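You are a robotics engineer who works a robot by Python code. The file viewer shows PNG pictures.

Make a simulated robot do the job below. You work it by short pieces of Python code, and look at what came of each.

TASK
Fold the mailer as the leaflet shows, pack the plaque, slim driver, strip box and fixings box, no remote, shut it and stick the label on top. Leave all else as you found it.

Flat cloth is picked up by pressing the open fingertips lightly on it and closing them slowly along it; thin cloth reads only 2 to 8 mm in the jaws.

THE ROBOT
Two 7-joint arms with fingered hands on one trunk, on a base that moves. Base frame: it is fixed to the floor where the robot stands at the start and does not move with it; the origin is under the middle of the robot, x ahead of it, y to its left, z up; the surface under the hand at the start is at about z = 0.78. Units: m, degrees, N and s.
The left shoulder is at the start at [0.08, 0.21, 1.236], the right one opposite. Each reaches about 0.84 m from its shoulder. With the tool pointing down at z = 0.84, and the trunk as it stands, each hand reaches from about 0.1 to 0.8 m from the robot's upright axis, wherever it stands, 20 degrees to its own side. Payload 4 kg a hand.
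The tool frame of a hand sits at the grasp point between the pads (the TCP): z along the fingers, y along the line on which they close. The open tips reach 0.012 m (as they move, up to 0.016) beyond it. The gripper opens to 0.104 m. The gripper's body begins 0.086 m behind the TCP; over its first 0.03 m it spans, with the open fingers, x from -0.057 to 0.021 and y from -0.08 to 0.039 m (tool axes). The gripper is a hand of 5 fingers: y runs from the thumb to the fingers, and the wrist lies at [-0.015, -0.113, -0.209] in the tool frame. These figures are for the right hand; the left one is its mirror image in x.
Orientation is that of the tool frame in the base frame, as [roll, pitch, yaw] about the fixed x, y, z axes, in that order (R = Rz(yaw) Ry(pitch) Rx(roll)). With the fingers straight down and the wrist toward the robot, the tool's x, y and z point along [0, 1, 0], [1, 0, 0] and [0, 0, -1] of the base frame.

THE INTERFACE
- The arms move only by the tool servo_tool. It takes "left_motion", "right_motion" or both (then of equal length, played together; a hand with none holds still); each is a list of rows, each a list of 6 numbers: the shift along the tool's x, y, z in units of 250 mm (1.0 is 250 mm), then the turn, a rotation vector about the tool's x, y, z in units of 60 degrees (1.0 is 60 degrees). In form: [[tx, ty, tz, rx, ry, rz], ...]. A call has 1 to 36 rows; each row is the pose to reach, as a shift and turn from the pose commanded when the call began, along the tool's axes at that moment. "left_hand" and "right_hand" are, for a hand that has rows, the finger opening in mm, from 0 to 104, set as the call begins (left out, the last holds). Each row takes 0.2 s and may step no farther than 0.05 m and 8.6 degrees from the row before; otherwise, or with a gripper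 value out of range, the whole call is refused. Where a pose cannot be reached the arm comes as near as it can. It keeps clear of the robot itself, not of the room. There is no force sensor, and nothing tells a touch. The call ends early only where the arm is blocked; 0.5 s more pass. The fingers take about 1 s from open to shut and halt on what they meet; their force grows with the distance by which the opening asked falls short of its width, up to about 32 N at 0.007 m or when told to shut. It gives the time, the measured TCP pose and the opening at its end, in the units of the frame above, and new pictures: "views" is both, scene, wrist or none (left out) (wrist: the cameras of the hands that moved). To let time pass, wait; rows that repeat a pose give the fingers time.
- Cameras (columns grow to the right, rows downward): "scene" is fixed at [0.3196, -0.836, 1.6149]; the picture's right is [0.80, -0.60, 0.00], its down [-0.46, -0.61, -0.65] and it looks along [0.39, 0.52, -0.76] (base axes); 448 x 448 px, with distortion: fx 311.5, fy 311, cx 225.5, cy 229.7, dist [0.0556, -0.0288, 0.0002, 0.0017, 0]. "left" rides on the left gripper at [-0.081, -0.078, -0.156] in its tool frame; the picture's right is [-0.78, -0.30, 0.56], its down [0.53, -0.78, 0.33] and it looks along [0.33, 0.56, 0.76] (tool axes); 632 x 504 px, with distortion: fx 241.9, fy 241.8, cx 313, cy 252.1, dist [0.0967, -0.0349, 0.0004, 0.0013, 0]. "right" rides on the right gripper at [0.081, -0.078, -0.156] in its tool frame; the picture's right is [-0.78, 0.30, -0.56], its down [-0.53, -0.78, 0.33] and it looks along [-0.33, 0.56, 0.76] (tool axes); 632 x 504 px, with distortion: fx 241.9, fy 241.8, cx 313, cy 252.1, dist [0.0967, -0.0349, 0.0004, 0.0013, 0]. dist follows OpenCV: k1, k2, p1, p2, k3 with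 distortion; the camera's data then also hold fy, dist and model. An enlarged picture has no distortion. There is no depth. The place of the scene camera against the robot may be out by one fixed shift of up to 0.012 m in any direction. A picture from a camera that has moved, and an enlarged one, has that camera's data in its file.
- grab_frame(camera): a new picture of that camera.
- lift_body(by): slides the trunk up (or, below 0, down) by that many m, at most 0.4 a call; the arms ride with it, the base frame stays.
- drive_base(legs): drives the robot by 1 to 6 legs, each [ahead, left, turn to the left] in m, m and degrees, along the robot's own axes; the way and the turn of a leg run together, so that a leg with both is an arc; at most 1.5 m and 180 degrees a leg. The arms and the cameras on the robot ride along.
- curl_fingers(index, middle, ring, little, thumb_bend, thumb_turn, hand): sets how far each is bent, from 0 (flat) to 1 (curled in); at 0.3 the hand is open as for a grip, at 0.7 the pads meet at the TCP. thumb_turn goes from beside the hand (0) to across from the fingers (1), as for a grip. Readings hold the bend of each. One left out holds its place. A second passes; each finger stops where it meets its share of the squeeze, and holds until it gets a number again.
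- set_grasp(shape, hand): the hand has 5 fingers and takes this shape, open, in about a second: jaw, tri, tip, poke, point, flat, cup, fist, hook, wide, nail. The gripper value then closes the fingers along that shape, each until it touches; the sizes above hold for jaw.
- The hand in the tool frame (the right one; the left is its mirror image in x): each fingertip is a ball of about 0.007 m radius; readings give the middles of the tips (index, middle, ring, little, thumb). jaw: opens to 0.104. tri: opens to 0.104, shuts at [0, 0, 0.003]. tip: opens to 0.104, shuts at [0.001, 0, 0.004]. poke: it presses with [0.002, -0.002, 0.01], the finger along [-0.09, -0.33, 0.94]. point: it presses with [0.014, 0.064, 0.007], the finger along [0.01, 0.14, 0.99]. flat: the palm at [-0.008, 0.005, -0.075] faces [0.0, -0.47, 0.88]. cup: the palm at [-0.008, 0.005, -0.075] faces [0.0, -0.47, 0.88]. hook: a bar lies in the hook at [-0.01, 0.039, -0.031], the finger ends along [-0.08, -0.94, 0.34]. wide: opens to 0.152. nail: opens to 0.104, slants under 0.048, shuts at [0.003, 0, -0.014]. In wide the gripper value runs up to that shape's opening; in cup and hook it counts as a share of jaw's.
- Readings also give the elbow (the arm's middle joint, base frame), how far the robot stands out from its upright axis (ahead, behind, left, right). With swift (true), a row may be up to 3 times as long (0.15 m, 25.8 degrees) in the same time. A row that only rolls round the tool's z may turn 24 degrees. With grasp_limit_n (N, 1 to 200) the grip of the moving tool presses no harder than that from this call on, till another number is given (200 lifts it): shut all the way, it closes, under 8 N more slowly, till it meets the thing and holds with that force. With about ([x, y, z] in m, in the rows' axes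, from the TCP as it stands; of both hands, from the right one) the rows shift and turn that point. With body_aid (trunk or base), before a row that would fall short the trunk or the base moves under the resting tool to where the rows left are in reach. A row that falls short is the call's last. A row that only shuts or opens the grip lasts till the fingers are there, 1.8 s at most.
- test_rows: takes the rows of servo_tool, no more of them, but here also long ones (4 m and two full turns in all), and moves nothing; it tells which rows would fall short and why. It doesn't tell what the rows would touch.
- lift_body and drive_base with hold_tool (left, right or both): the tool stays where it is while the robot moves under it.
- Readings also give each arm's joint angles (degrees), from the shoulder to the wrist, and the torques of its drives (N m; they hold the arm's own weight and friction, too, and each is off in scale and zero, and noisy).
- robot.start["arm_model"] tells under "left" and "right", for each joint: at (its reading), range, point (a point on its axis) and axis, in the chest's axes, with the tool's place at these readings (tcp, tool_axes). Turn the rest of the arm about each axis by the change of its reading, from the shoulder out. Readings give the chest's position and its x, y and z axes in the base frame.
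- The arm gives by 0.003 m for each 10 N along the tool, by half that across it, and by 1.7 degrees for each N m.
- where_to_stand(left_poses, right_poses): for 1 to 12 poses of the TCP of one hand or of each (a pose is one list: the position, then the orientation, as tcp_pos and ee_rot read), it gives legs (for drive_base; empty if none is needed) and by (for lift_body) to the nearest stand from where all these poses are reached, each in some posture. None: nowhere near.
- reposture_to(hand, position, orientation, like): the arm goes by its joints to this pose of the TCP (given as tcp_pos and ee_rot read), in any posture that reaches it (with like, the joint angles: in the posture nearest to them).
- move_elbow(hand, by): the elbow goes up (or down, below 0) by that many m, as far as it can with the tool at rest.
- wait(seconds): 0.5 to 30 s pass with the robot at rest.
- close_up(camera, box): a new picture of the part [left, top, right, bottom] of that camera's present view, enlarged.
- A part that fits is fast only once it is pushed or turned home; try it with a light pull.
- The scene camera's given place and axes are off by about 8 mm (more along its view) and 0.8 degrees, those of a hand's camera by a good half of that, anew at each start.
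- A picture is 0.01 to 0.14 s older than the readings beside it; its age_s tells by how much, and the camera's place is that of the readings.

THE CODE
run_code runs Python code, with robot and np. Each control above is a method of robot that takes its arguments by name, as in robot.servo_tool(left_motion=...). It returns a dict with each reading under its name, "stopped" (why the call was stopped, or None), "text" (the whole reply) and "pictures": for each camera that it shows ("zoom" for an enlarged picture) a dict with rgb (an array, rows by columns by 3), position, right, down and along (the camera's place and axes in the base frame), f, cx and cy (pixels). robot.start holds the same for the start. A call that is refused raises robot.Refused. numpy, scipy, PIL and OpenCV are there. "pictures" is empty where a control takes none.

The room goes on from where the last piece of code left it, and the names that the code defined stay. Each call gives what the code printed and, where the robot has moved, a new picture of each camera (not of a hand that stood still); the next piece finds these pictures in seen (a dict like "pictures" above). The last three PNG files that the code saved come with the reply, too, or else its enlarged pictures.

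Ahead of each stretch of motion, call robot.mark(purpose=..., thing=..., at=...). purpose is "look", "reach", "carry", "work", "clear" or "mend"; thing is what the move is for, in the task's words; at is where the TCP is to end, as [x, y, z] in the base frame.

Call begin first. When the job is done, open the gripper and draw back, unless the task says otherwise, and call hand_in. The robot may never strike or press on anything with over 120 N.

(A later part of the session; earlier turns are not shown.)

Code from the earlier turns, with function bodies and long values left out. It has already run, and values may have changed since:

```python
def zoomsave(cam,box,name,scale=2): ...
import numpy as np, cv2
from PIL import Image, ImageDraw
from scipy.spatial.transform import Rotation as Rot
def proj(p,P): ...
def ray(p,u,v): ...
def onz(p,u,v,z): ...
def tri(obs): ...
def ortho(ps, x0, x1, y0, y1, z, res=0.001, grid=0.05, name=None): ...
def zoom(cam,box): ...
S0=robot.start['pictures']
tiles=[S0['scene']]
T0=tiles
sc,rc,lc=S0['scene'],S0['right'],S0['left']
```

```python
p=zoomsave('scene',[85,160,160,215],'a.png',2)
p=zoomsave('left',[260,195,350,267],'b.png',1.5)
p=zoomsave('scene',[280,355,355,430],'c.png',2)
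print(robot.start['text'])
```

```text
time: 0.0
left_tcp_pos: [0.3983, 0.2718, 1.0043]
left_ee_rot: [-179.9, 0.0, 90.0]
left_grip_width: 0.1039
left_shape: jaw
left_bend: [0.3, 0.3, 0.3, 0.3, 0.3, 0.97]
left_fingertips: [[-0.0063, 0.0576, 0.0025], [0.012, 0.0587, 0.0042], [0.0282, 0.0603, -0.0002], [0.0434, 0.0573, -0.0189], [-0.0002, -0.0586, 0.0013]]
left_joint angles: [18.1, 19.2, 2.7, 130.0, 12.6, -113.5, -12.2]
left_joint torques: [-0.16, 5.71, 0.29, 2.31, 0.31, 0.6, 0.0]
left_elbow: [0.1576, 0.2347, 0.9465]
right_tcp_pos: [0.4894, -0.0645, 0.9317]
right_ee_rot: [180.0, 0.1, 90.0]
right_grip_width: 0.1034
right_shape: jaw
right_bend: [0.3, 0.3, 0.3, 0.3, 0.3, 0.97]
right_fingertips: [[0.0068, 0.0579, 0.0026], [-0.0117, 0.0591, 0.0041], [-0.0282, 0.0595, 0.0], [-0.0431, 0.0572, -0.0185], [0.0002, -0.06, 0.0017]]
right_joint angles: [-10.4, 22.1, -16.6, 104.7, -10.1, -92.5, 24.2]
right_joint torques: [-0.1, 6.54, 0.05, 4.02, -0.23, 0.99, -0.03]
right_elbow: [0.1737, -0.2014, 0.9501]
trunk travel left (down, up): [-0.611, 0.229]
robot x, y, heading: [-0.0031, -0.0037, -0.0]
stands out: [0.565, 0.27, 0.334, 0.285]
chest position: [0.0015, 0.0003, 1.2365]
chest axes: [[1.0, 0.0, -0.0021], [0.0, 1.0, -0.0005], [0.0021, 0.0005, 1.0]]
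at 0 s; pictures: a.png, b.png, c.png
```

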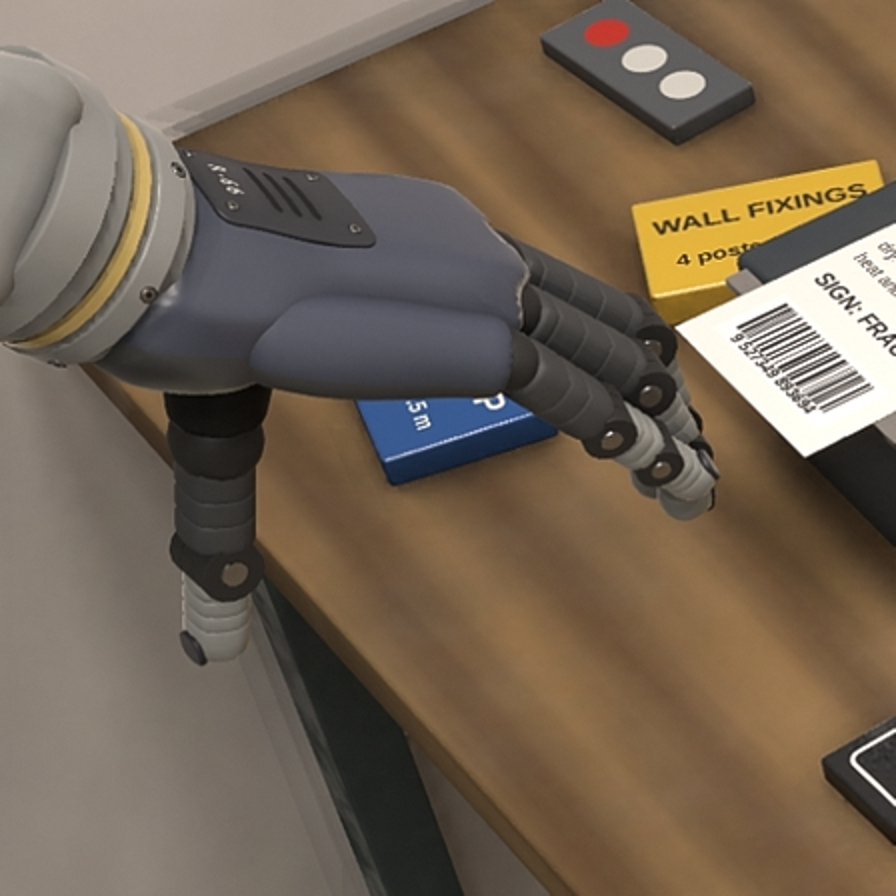

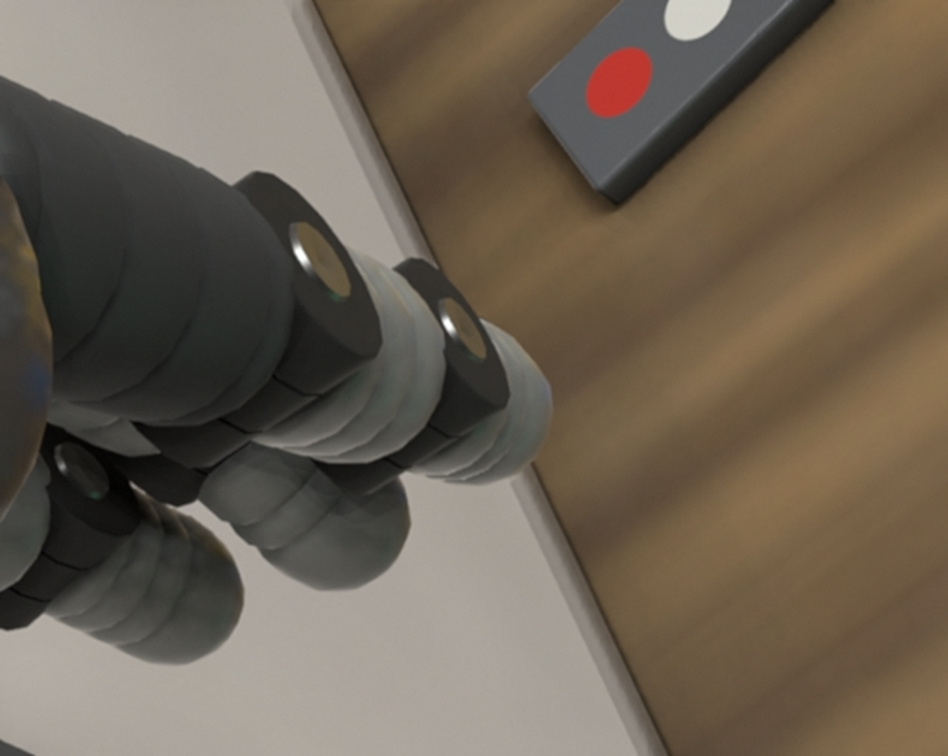

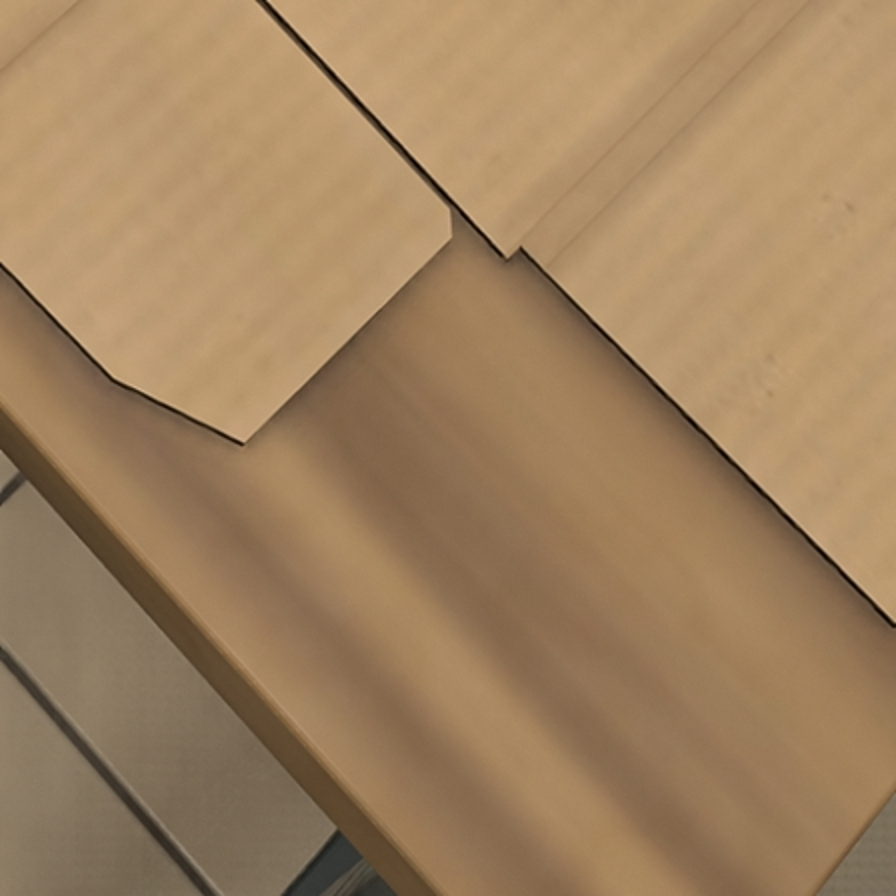

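```python
p=zoomsave('scene',[0,75,80,155],'a.png',2)
p=zoomsave('scene',[0,120,180,300],'b.png',2)
AM=robot.start['arm_model']
def rotm(a,t):
    return Rot.from_rotvec(np.asarray(a,float)/np.linalg.norm(a)*t).as_matrix()
def fk(h,q):
    m=AM[h];R=np.eye(3);t=np.zeros(3);pts=[]
    for a,p,q0,qi in zip(m['axis'],m['point'],m['at'],q):
        p=np.array(p);pts.append(R@p+t)
        Ri=rotm(a,np.radians(qi-q0)); t=R@(p-Ri@p)+t; R=R@Ri
    return R@np.array(m['tcp'])+t, R@np.array(m['tool_axes']).T, np.array(pts)
for h in ['left','right']:
    p,R,pts=fk(h,AM[h]['at']); print(p,R,pts, np.linalg.norm(pts[3]-pts[1]),np.linalg.norm(pts[5]-pts[3]))
    print(R.T@(pts[5]-p))
print(onz(rc,220+410/1011*280,370+572/806*223.3-44.6,0))
z=zoom('right',[220,370,500,504]);print(z['rgb'].shape,onz(z,200/1.6,527/1.6,0),onz(z,408/1.6,572/1.6,0))
z=zoom('scene',[0,220,228,448])
for zz in (0.2,0.25,0.3): print(zz,[onz(z,u/2,v/2,zz).round(3) for u,v in [(215,315),(370,335),(445,465),(355,665),(160,790)]])
```

```text
[ 0.3939  0.2706 -0.2303] [[ 0.0e+00  1.0e+00  2.9e-03]
 [ 1.0e+00  0.0e+00  5.0e-04]
 [ 5.0e-04  2.9e-03 -1.0e+00]] [[ 0.0773  0.2094  0.0704]
 [ 0.0775  0.2094  0.0004]
 [ 0.1057  0.2186 -0.0846]
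 [ 0.154   0.2334 -0.2894]
 [ 0.1833  0.246  -0.1967]
 [ 0.2799  0.2855 -0.0214]
 [ 0.3221  0.2855 -0.0772]] 0.30068636483884664 0.30064800015965515
[ 0.01500445 -0.11339419 -0.20922315]
[ 0.4854 -0.0647 -0.3022] [[-1.0e-04  1.0e+00  2.9e-03]
 [ 1.0e+00  1.0e-04 -3.0e-04]
 [-3.0e-04  2.9e-03 -1.0e+00]] [[ 7.730e-02 -2.106e-01  7.020e-02]
 [ 7.750e-02 -2.106e-01  2.000e-04]
 [ 1.109e-01 -2.045e-01 -8.320e-02]
 [ 1.726e-01 -1.990e-01 -2.848e-01]
 [ 2.285e-01 -1.632e-01 -2.126e-01]
 [ 3.713e-01 -7.970e-02 -9.330e-02]
 [ 4.136e-01 -7.970e-02 -1.490e-01]] 0.30067186433053555 0.3006433601462038
[-0.01505126 -0.11349569 -0.20922639]
[ 0.28006969 -0.92808412  0.        ]
(504, 632, 3) [ 0.33444242 -0.59898473  0.        ] [ 0.35799048 -0.89150849  0.        ]
0.2 [array([0.093, 0.262, 0.2  ]), array([0.238, 0.12 , 0.2  ]), array([ 0.244, -0.089,  0.2  ]), array([ 0.08 , -0.232,  0.2  ]), array([-0.116, -0.225,  0.2  ])]
0.25 [array([0.101, 0.224, 0.25 ]), array([0.241, 0.086, 0.25 ]), array([ 0.247, -0.116,  0.25 ]), array([ 0.089, -0.253,  0.25 ]), array([-0.101, -0.247,  0.25 ])]
0.3 [array([0.109, 0.185, 0.3  ]), array([0.244, 0.052, 0.3  ]), array([ 0.249, -0.142,  0.3  ]), array([ 0.097, -0.274,  0.3  ]), array([-0.086, -0.269,  0.3  ])]
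at 0 s; pictures: a.png, b.png
```

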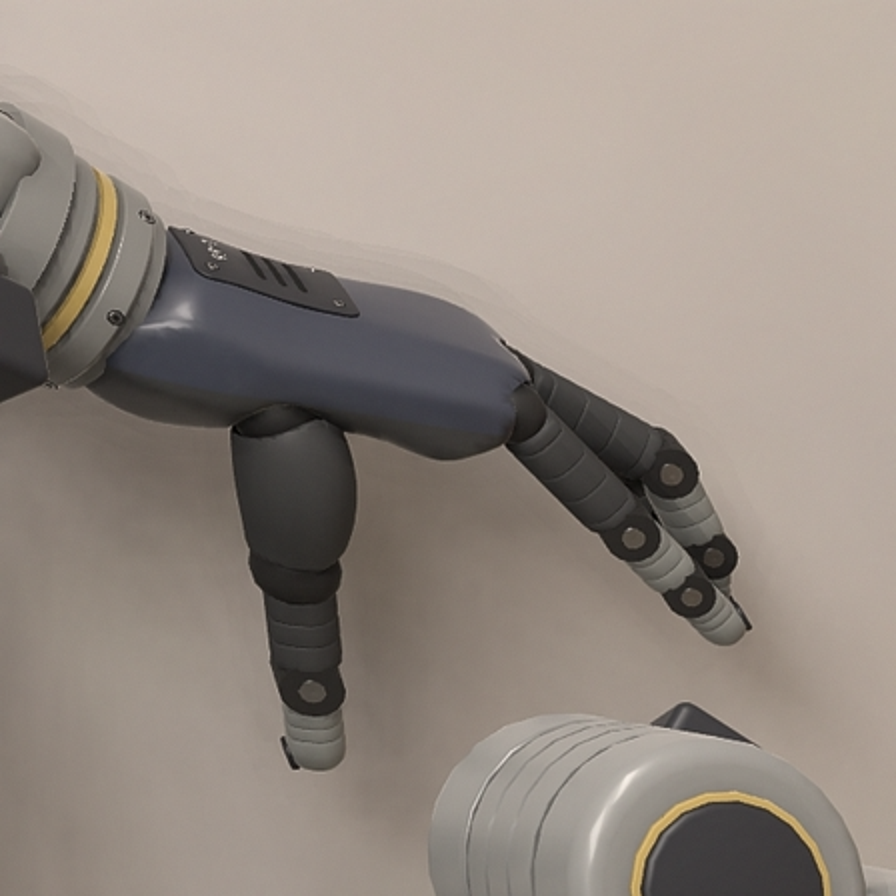

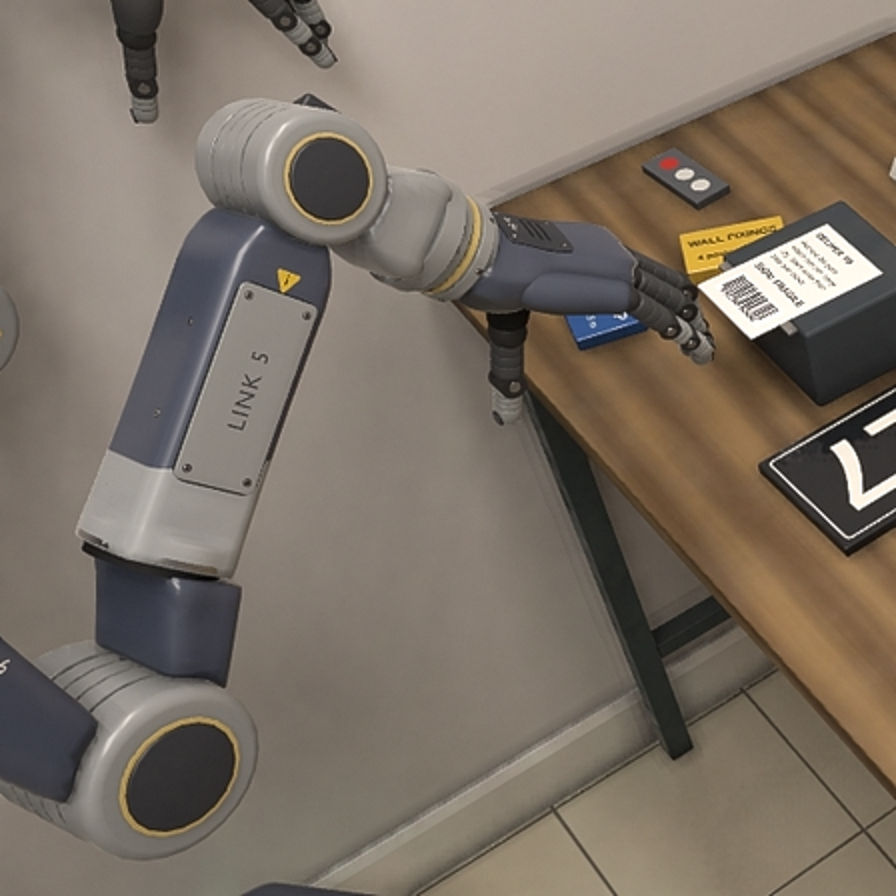

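```python
# keep start close-ups for calibration
Z0={'scL':zoom('scene',[0,75,80,155]),'scR':zoom('scene',[85,160,160,215]),'scG':zoom('scene',[120,140,215,235]),
    'rG':zoom('right',[180,60,380,300]),'lG':zoom('left',[390,0,632,150]),'rG2':zoom('right',[0,0,250,210]),'lG2':zoom('left',[260,90,460,250])}
ST={'r':robot.start}
def eulR(e): return Rot.from_euler('xyz',e,degrees=True).as_matrix()
CMD={}
def sync(h=None):
    r=ST['r']
    for k in ([h] if h else ['left','right']):
        CMD[k]=(np.array(r[k+'_tcp_pos']),eulR(r[k+'_ee_rot']))
def show(r,keys=None):
    ST['r']=r
    print('t',r['time'],'stopped',r['stopped'])
    for h in ['left','right']:
        print(h,'tcp',r[h+'_tcp_pos'],'rot',r[h+'_ee_rot'],'w',r[h+'_grip_width'],'elbow',r[h+'_elbow'],'q',r[h+'_joint angles'])
    print('base',r['robot x, y, heading'],'chest',r['chest position'])
def leg_to(x,y,th):
    x0,y0,t0=ST['r']['robot x, y, heading']
    d=np.radians(th-t0); a=-np.radians(t0)-d/2
    v=np.array([[np.cos(a),-np.sin(a)],[np.sin(a),np.cos(a)]])@np.array([x-x0,y-y0])
    v/=np.sinc(d/2/np.pi)
    return [float(v[0]),float(v[1]),float(th-t0)]
robot.mark(purpose='reach',thing='mailer',at=[0.70,-0.55,1.08])
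r=robot.lift_body(by=0.15);ST['r']=r
r=robot.drive_base(legs=[leg_to(0.28,-0.285,-25)]);show(r);sync()
print(r['text'])
```

```text
t 5.6 stopped None
left tcp [0.7616, -0.1962, 1.1535] rot [-179.9, 0.0, 66.1] w 0.1039 elbow [0.5276, -0.1323, 1.0956] q [18.3, 19.5, 2.5, 130.0, 12.7, -113.8, -12.0]
right tcp [0.7103, -0.5414, 1.0827] rot [-179.8, 0.0, 66.1] w 0.1034 elbow [0.3675, -0.5341, 1.1023] q [-10.4, 22.3, -16.6, 104.7, -10.1, -92.8, 24.1]
base [0.2842, -0.28, -23.9] chest [0.2909, -0.2855, 1.3848]
time: 5.6
left_tcp_pos: [0.7616, -0.1962, 1.1535]
left_ee_rot: [-179.9, 0.0, 66.1]
left_grip_width: 0.1039
left_shape: jaw
left_bend: [0.3, 0.3, 0.3, 0.3, 0.3, 0.97]
left_fingertips: [[-0.0063, 0.0576, 0.0025], [0.012, 0.0587, 0.0042], [0.0282, 0.0603, -0.0002], [0.0434, 0.0573, -0.0189], [-0.0002, -0.0586, 0.0013]]
left_joint angles: [18.3, 19.5, 2.5, 130.0, 12.7, -113.8, -12.0]
left_joint torques: [-0.04, 5.17, 0.6, 2.54, 0.4, 0.55, -0.01]
left_elbow: [0.5276, -0.1323, 1.0956]
right_tcp_pos: [0.7103, -0.5414, 1.0827]
right_ee_rot: [-179.8, 0.0, 66.1]
right_grip_width: 0.1034
right_shape: jaw
right_bend: [0.3, 0.3, 0.3, 0.3, 0.3, 0.97]
right_fingertips: [[0.0068, 0.0579, 0.0026], [-0.0117, 0.0591, 0.0041], [-0.0282, 0.0595, 0.0], [-0.0431, 0.0572, -0.0185], [0.0002, -0.06, 0.0017]]
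right_joint angles: [-10.4, 22.3, -16.6, 104.7, -10.1, -92.8, 24.1]
right_joint torques: [-0.42, 6.14, -0.2, 4.24, -0.3, 0.88, 0.0]
right_elbow: [0.3675, -0.5341, 1.1023]
trunk travel left (down, up): [-0.76, 0.08]
robot x, y, heading: [0.2842, -0.28, -23.9]
stands out: [0.566, 0.27, 0.333, 0.285]
chest position: [0.2909, -0.2855, 1.3848]
chest axes: [[0.9147, -0.4042, -0.0026], [0.4042, 0.9147, -0.0002], [0.0024, -0.0009, 1.0]]
at 6 s; pictures: scene, right, left, 040_zoom.png, 041_zoom.png, 042_zoom.png
```

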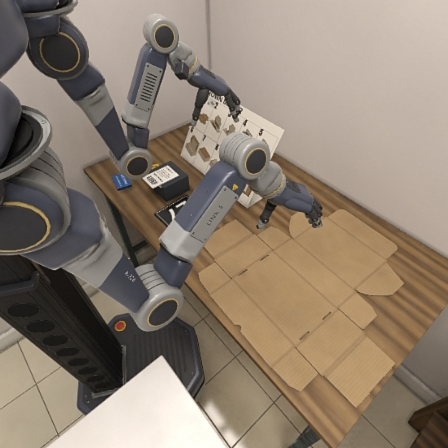

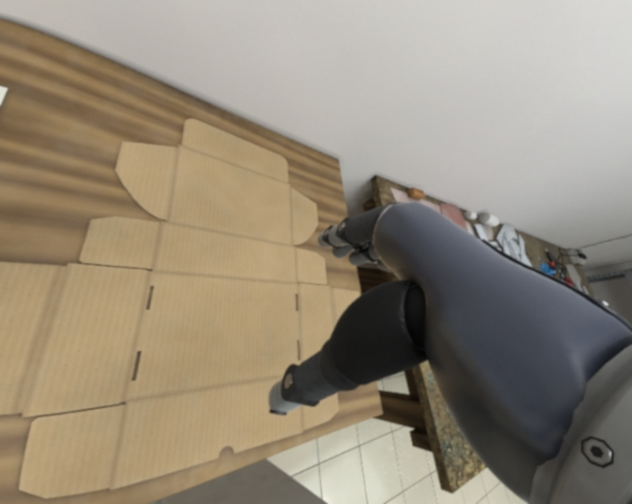

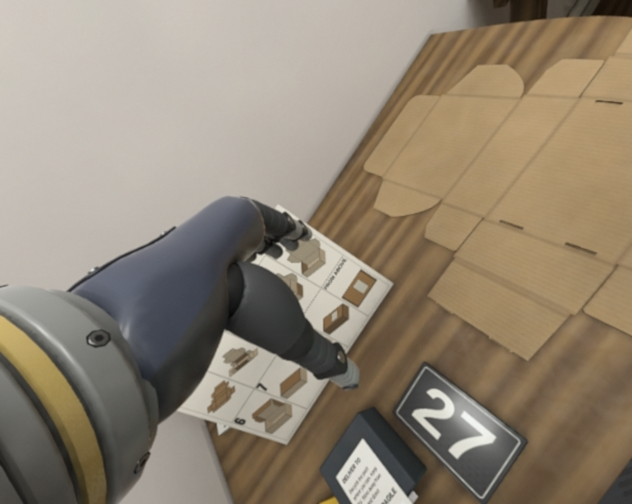

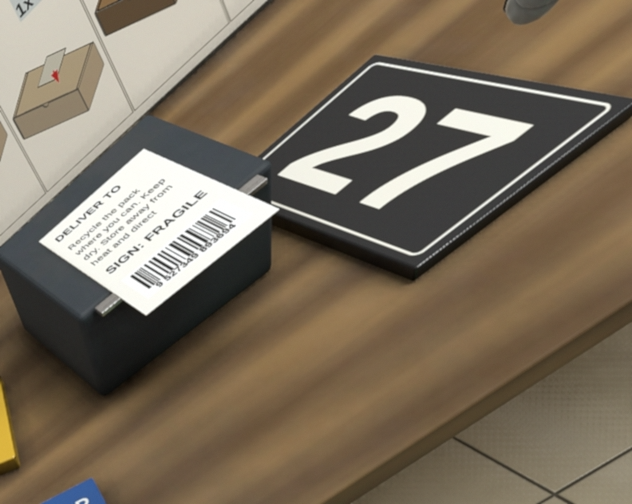

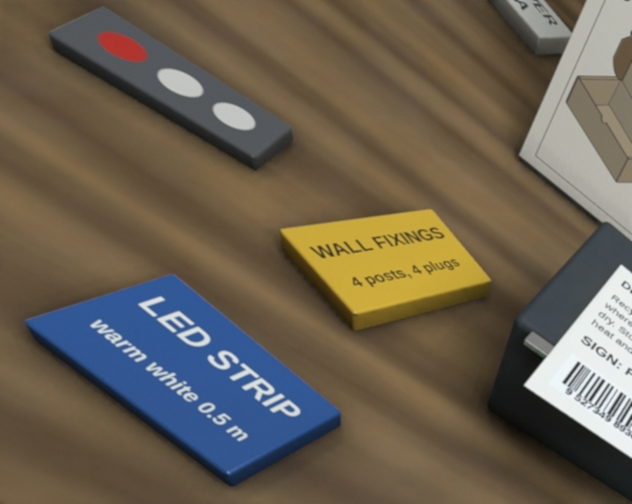

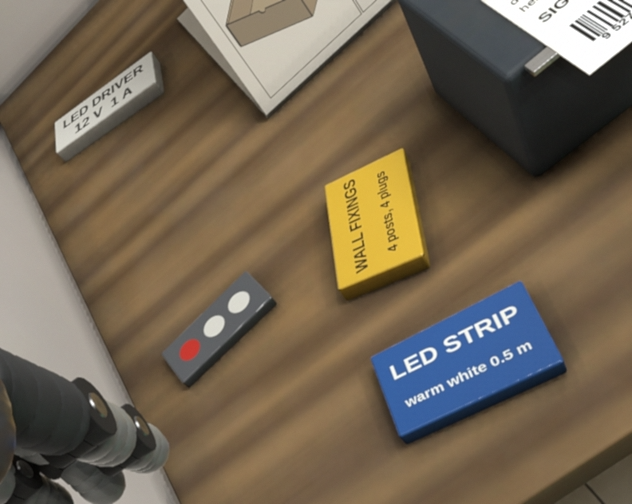

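```python
def tiles_for(cam,boxes): return [zoom(cam,b) for b in boxes]
def full(cam): return robot.grab_frame(camera=cam)['pictures'][cam]
def grid_tiles(cam,u0,v0,u1,v1,w=160,h=128):
    out=[full(cam)]
    W,H=(448,448) if cam=='scene' else (632,504)
    for u in range(u0,u1,w-20):
        for v in range(v0,v1,h-20):
            uu=min(u,W-w);vv=min(v,H-h)
            out.append(zoom(cam,[uu,vv,uu+w,vv+h]))
    return out
R1=grid_tiles('right',0,100,380,504); L1=grid_tiles('left',340,30,632,504)
ST1=ST['r']
ortho(R1,0.50,1.20,-0.95,-0.2,0.78,res=0.0006,name='a.png')
ortho(L1,0.50,1.20,-0.80,-0.0,0.78,res=0.0006,name='b.png')
ortho(T0,0.50,1.20,-0.95,-0.2,0.78,res=0.0006,name='c.png')
```

```text
at 6 s; pictures: a.png, b.png, c.png
```

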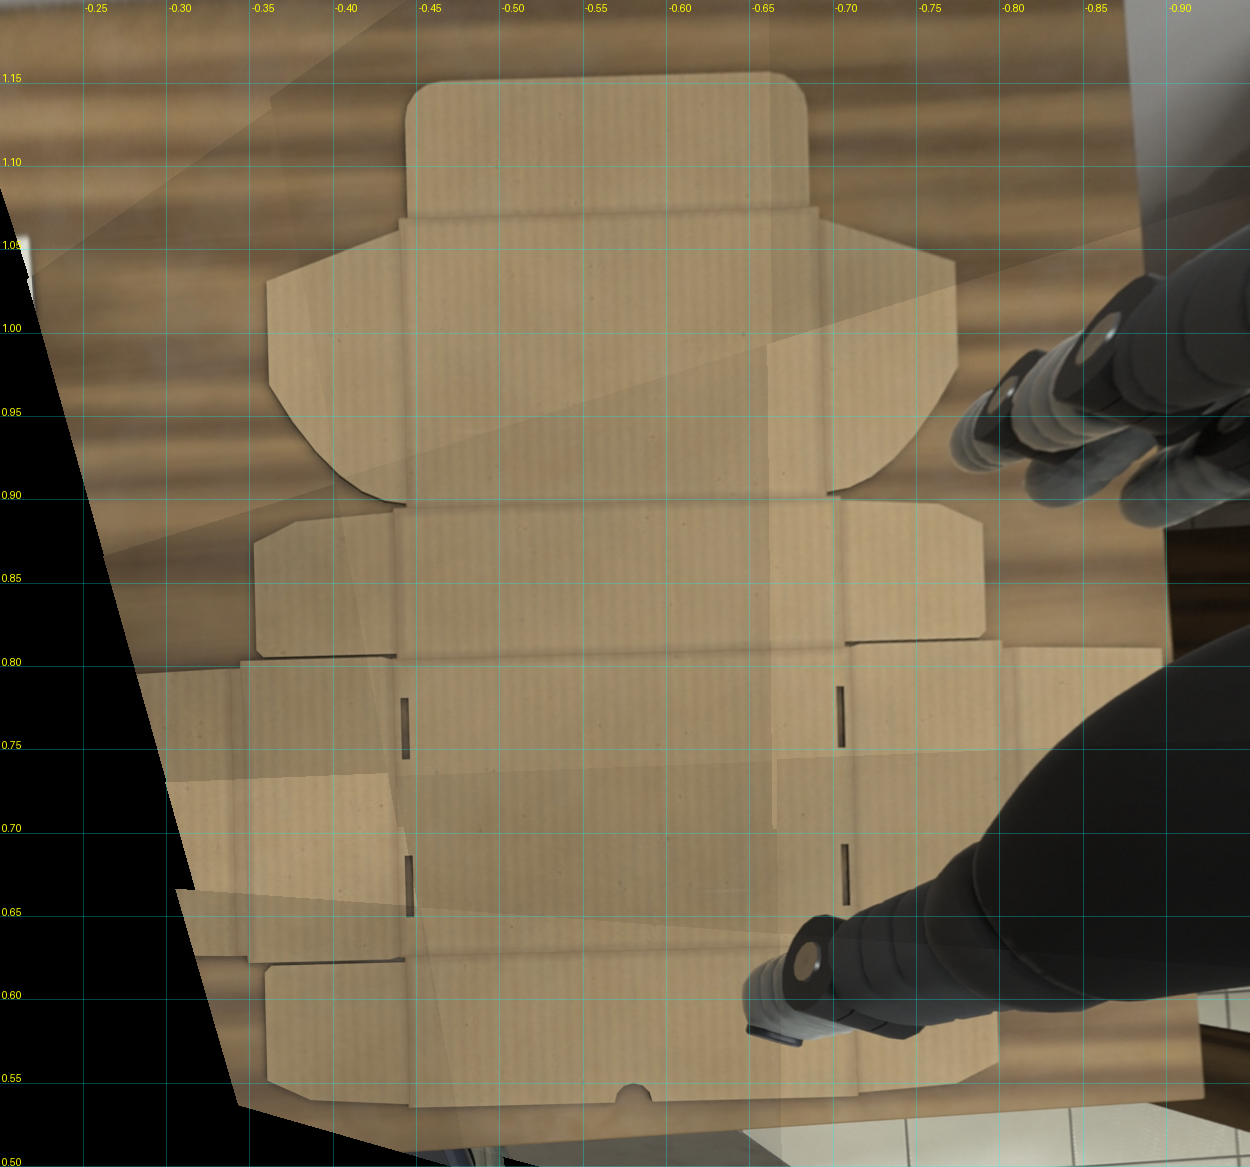

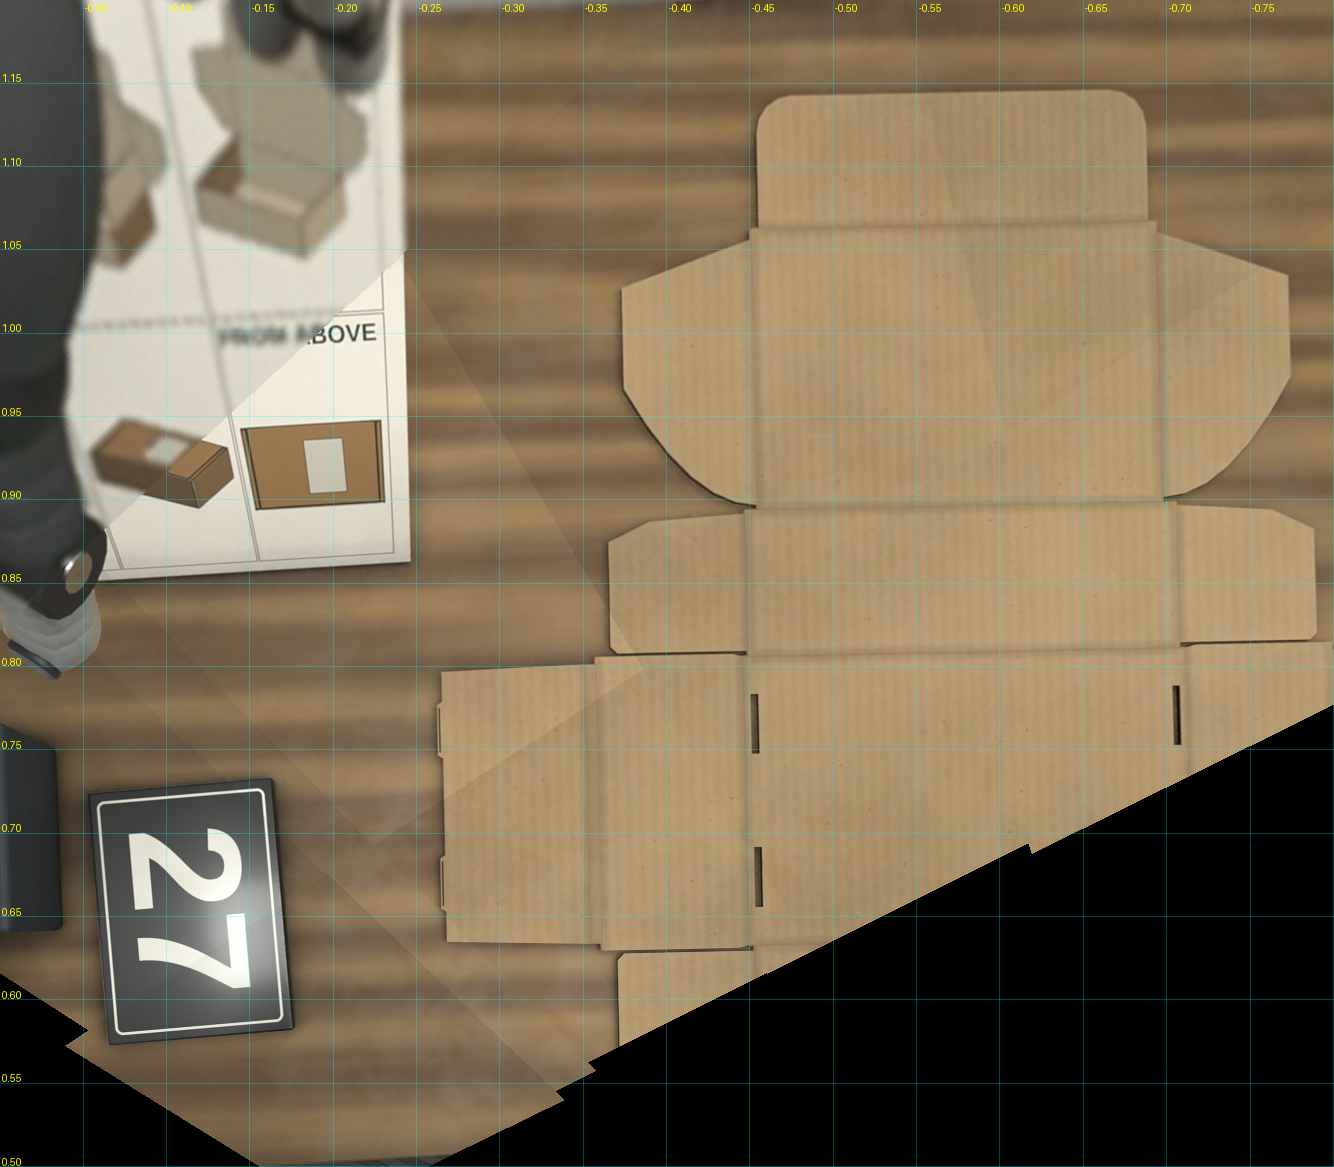

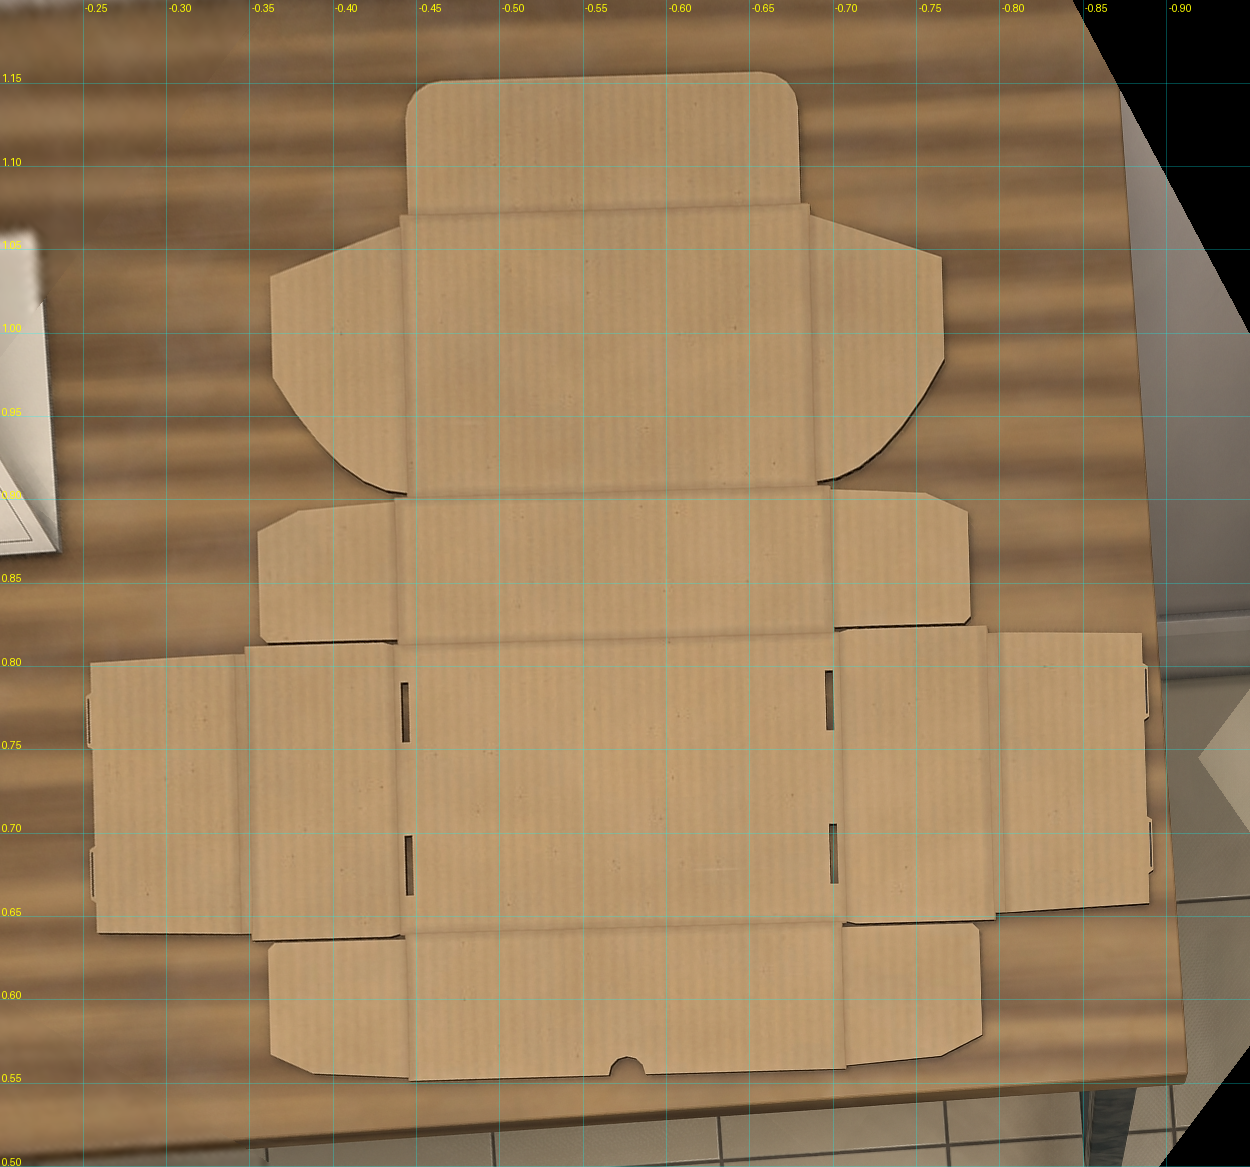

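```python
def tipsW(r,h):
    return np.array(r[h+'_tcp_pos'])+np.array(r[h+'_fingertips'])@eulR(r[h+'_ee_rot']).T
def crop_marks(p,P,rad=0.007,size=300,half=0.02):
    uv,z=proj(p,P); s=p['f']*half/z
    M=np.array([[size/2/s,0,size/2-uv[0]*size/2/s],[0,size/2/s,size/2-uv[1]*size/2/s]])
    im=cv2.warpAffine(p['rgb'],M,(size,size),flags=cv2.INTER_CUBIC)
    im=np.clip(255*(im/255.)**0.75,0,255).astype(np.uint8).copy()
    # true outline of the ball
    d=P-p['position'];d/=np.linalg.norm(d);a=np.cross(d,[0.3,0.2,1]);a/=np.linalg.norm(a);b=np.cross(d,a)
    th=np.linspace(0,2*np.pi,24)
    q,_=proj(p,P+rad*(np.outer(np.cos(th),a)+np.outer(np.sin(th),b)))
    for x,y in (q@M[:,:2].T+M[:,2]): cv2.circle(im,(int(round(x)),int(round(y))),1,(255,0,0),-1)
    return im,M
def zoom_at(cam,P,half=0.03):
    p=full(cam);uv,z=proj(p,P);s=max(p['f']*half/z,20)
    W,H=(448,448) if cam=='scene' else (632,504)
    sx=s*W/H
    u0=int(np.clip(uv[0]-sx,0,W-2*sx));v0=int(np.clip(uv[1]-s,0,H-2*s))
    return zoom(cam,[u0,v0,u0+2*sx,v0+2*s])
r=ST['r'];TL=tipsW(r,'left');TR=tipsW(r,'right');TL0=tipsW(robot.start,'left');TR0=tipsW(robot.start,'right')
items=[('left',zoom_at('left',TL[i]),TL[i]) for i in (0,4,1,2)]+[('right',zoom_at('right',TR[i]),TR[i]) for i in (0,4,1,2)]
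items+=[('scene',Z0['scL'],TL0[0]),('scene',Z0['scL'],TL0[4]),('scene',Z0['scR'],TR0[4]),('scene',Z0['scR'],TR0[2])]
items+=[('scene',zoom_at('scene',P),P) for P in (TL[0],TL[4],TR[4],TR[2])]
cs=[crop_marks(p,P) for c,p,P in items]
Image.fromarray(np.vstack([np.hstack([c[0] for c in cs[i:i+4]]) for i in range(0,16,4)])).save('a.png')
IT1=items;CS1=cs
```

```text
at 6 s; pictures: a.png
```

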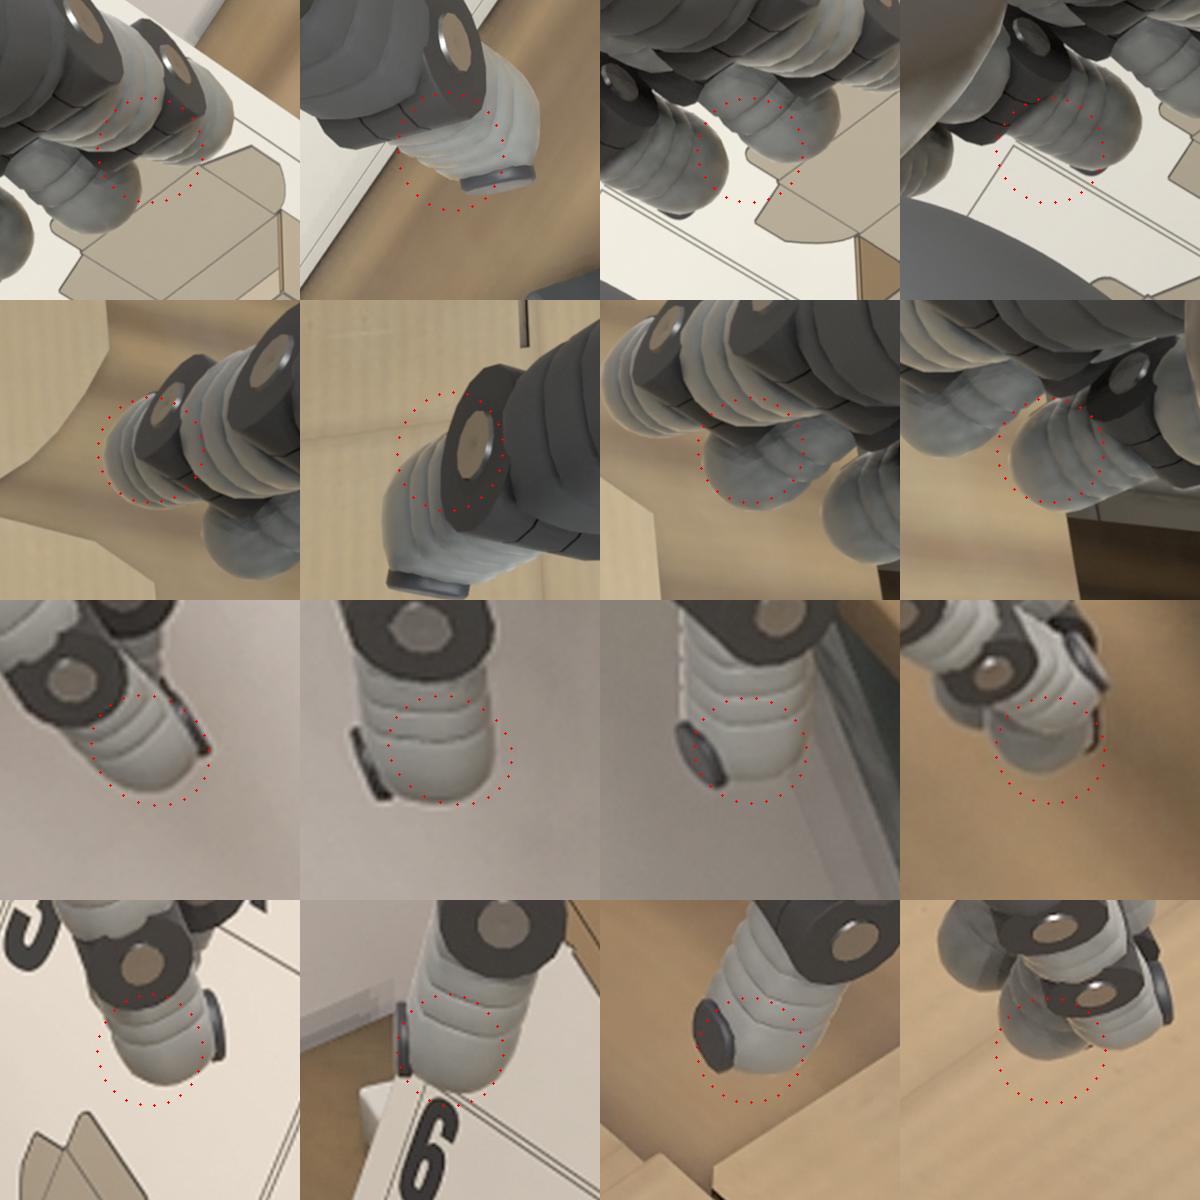

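```python
Z1={'l':zoom('left',[310,340,540,504])}
def big(p,s=1.5): return cv2.resize(p['rgb'],None,fx=s,fy=s,interpolation=cv2.INTER_CUBIC)
Image.fromarray(big(Z0['rG'],2)).save('a.png');Image.fromarray(big(Z0['scG'],2)).save('b.png');Image.fromarray(big(Z1['l'],2)).save('c.png')
```

```text
at 6 s; pictures: a.png, b.png, c.png
```

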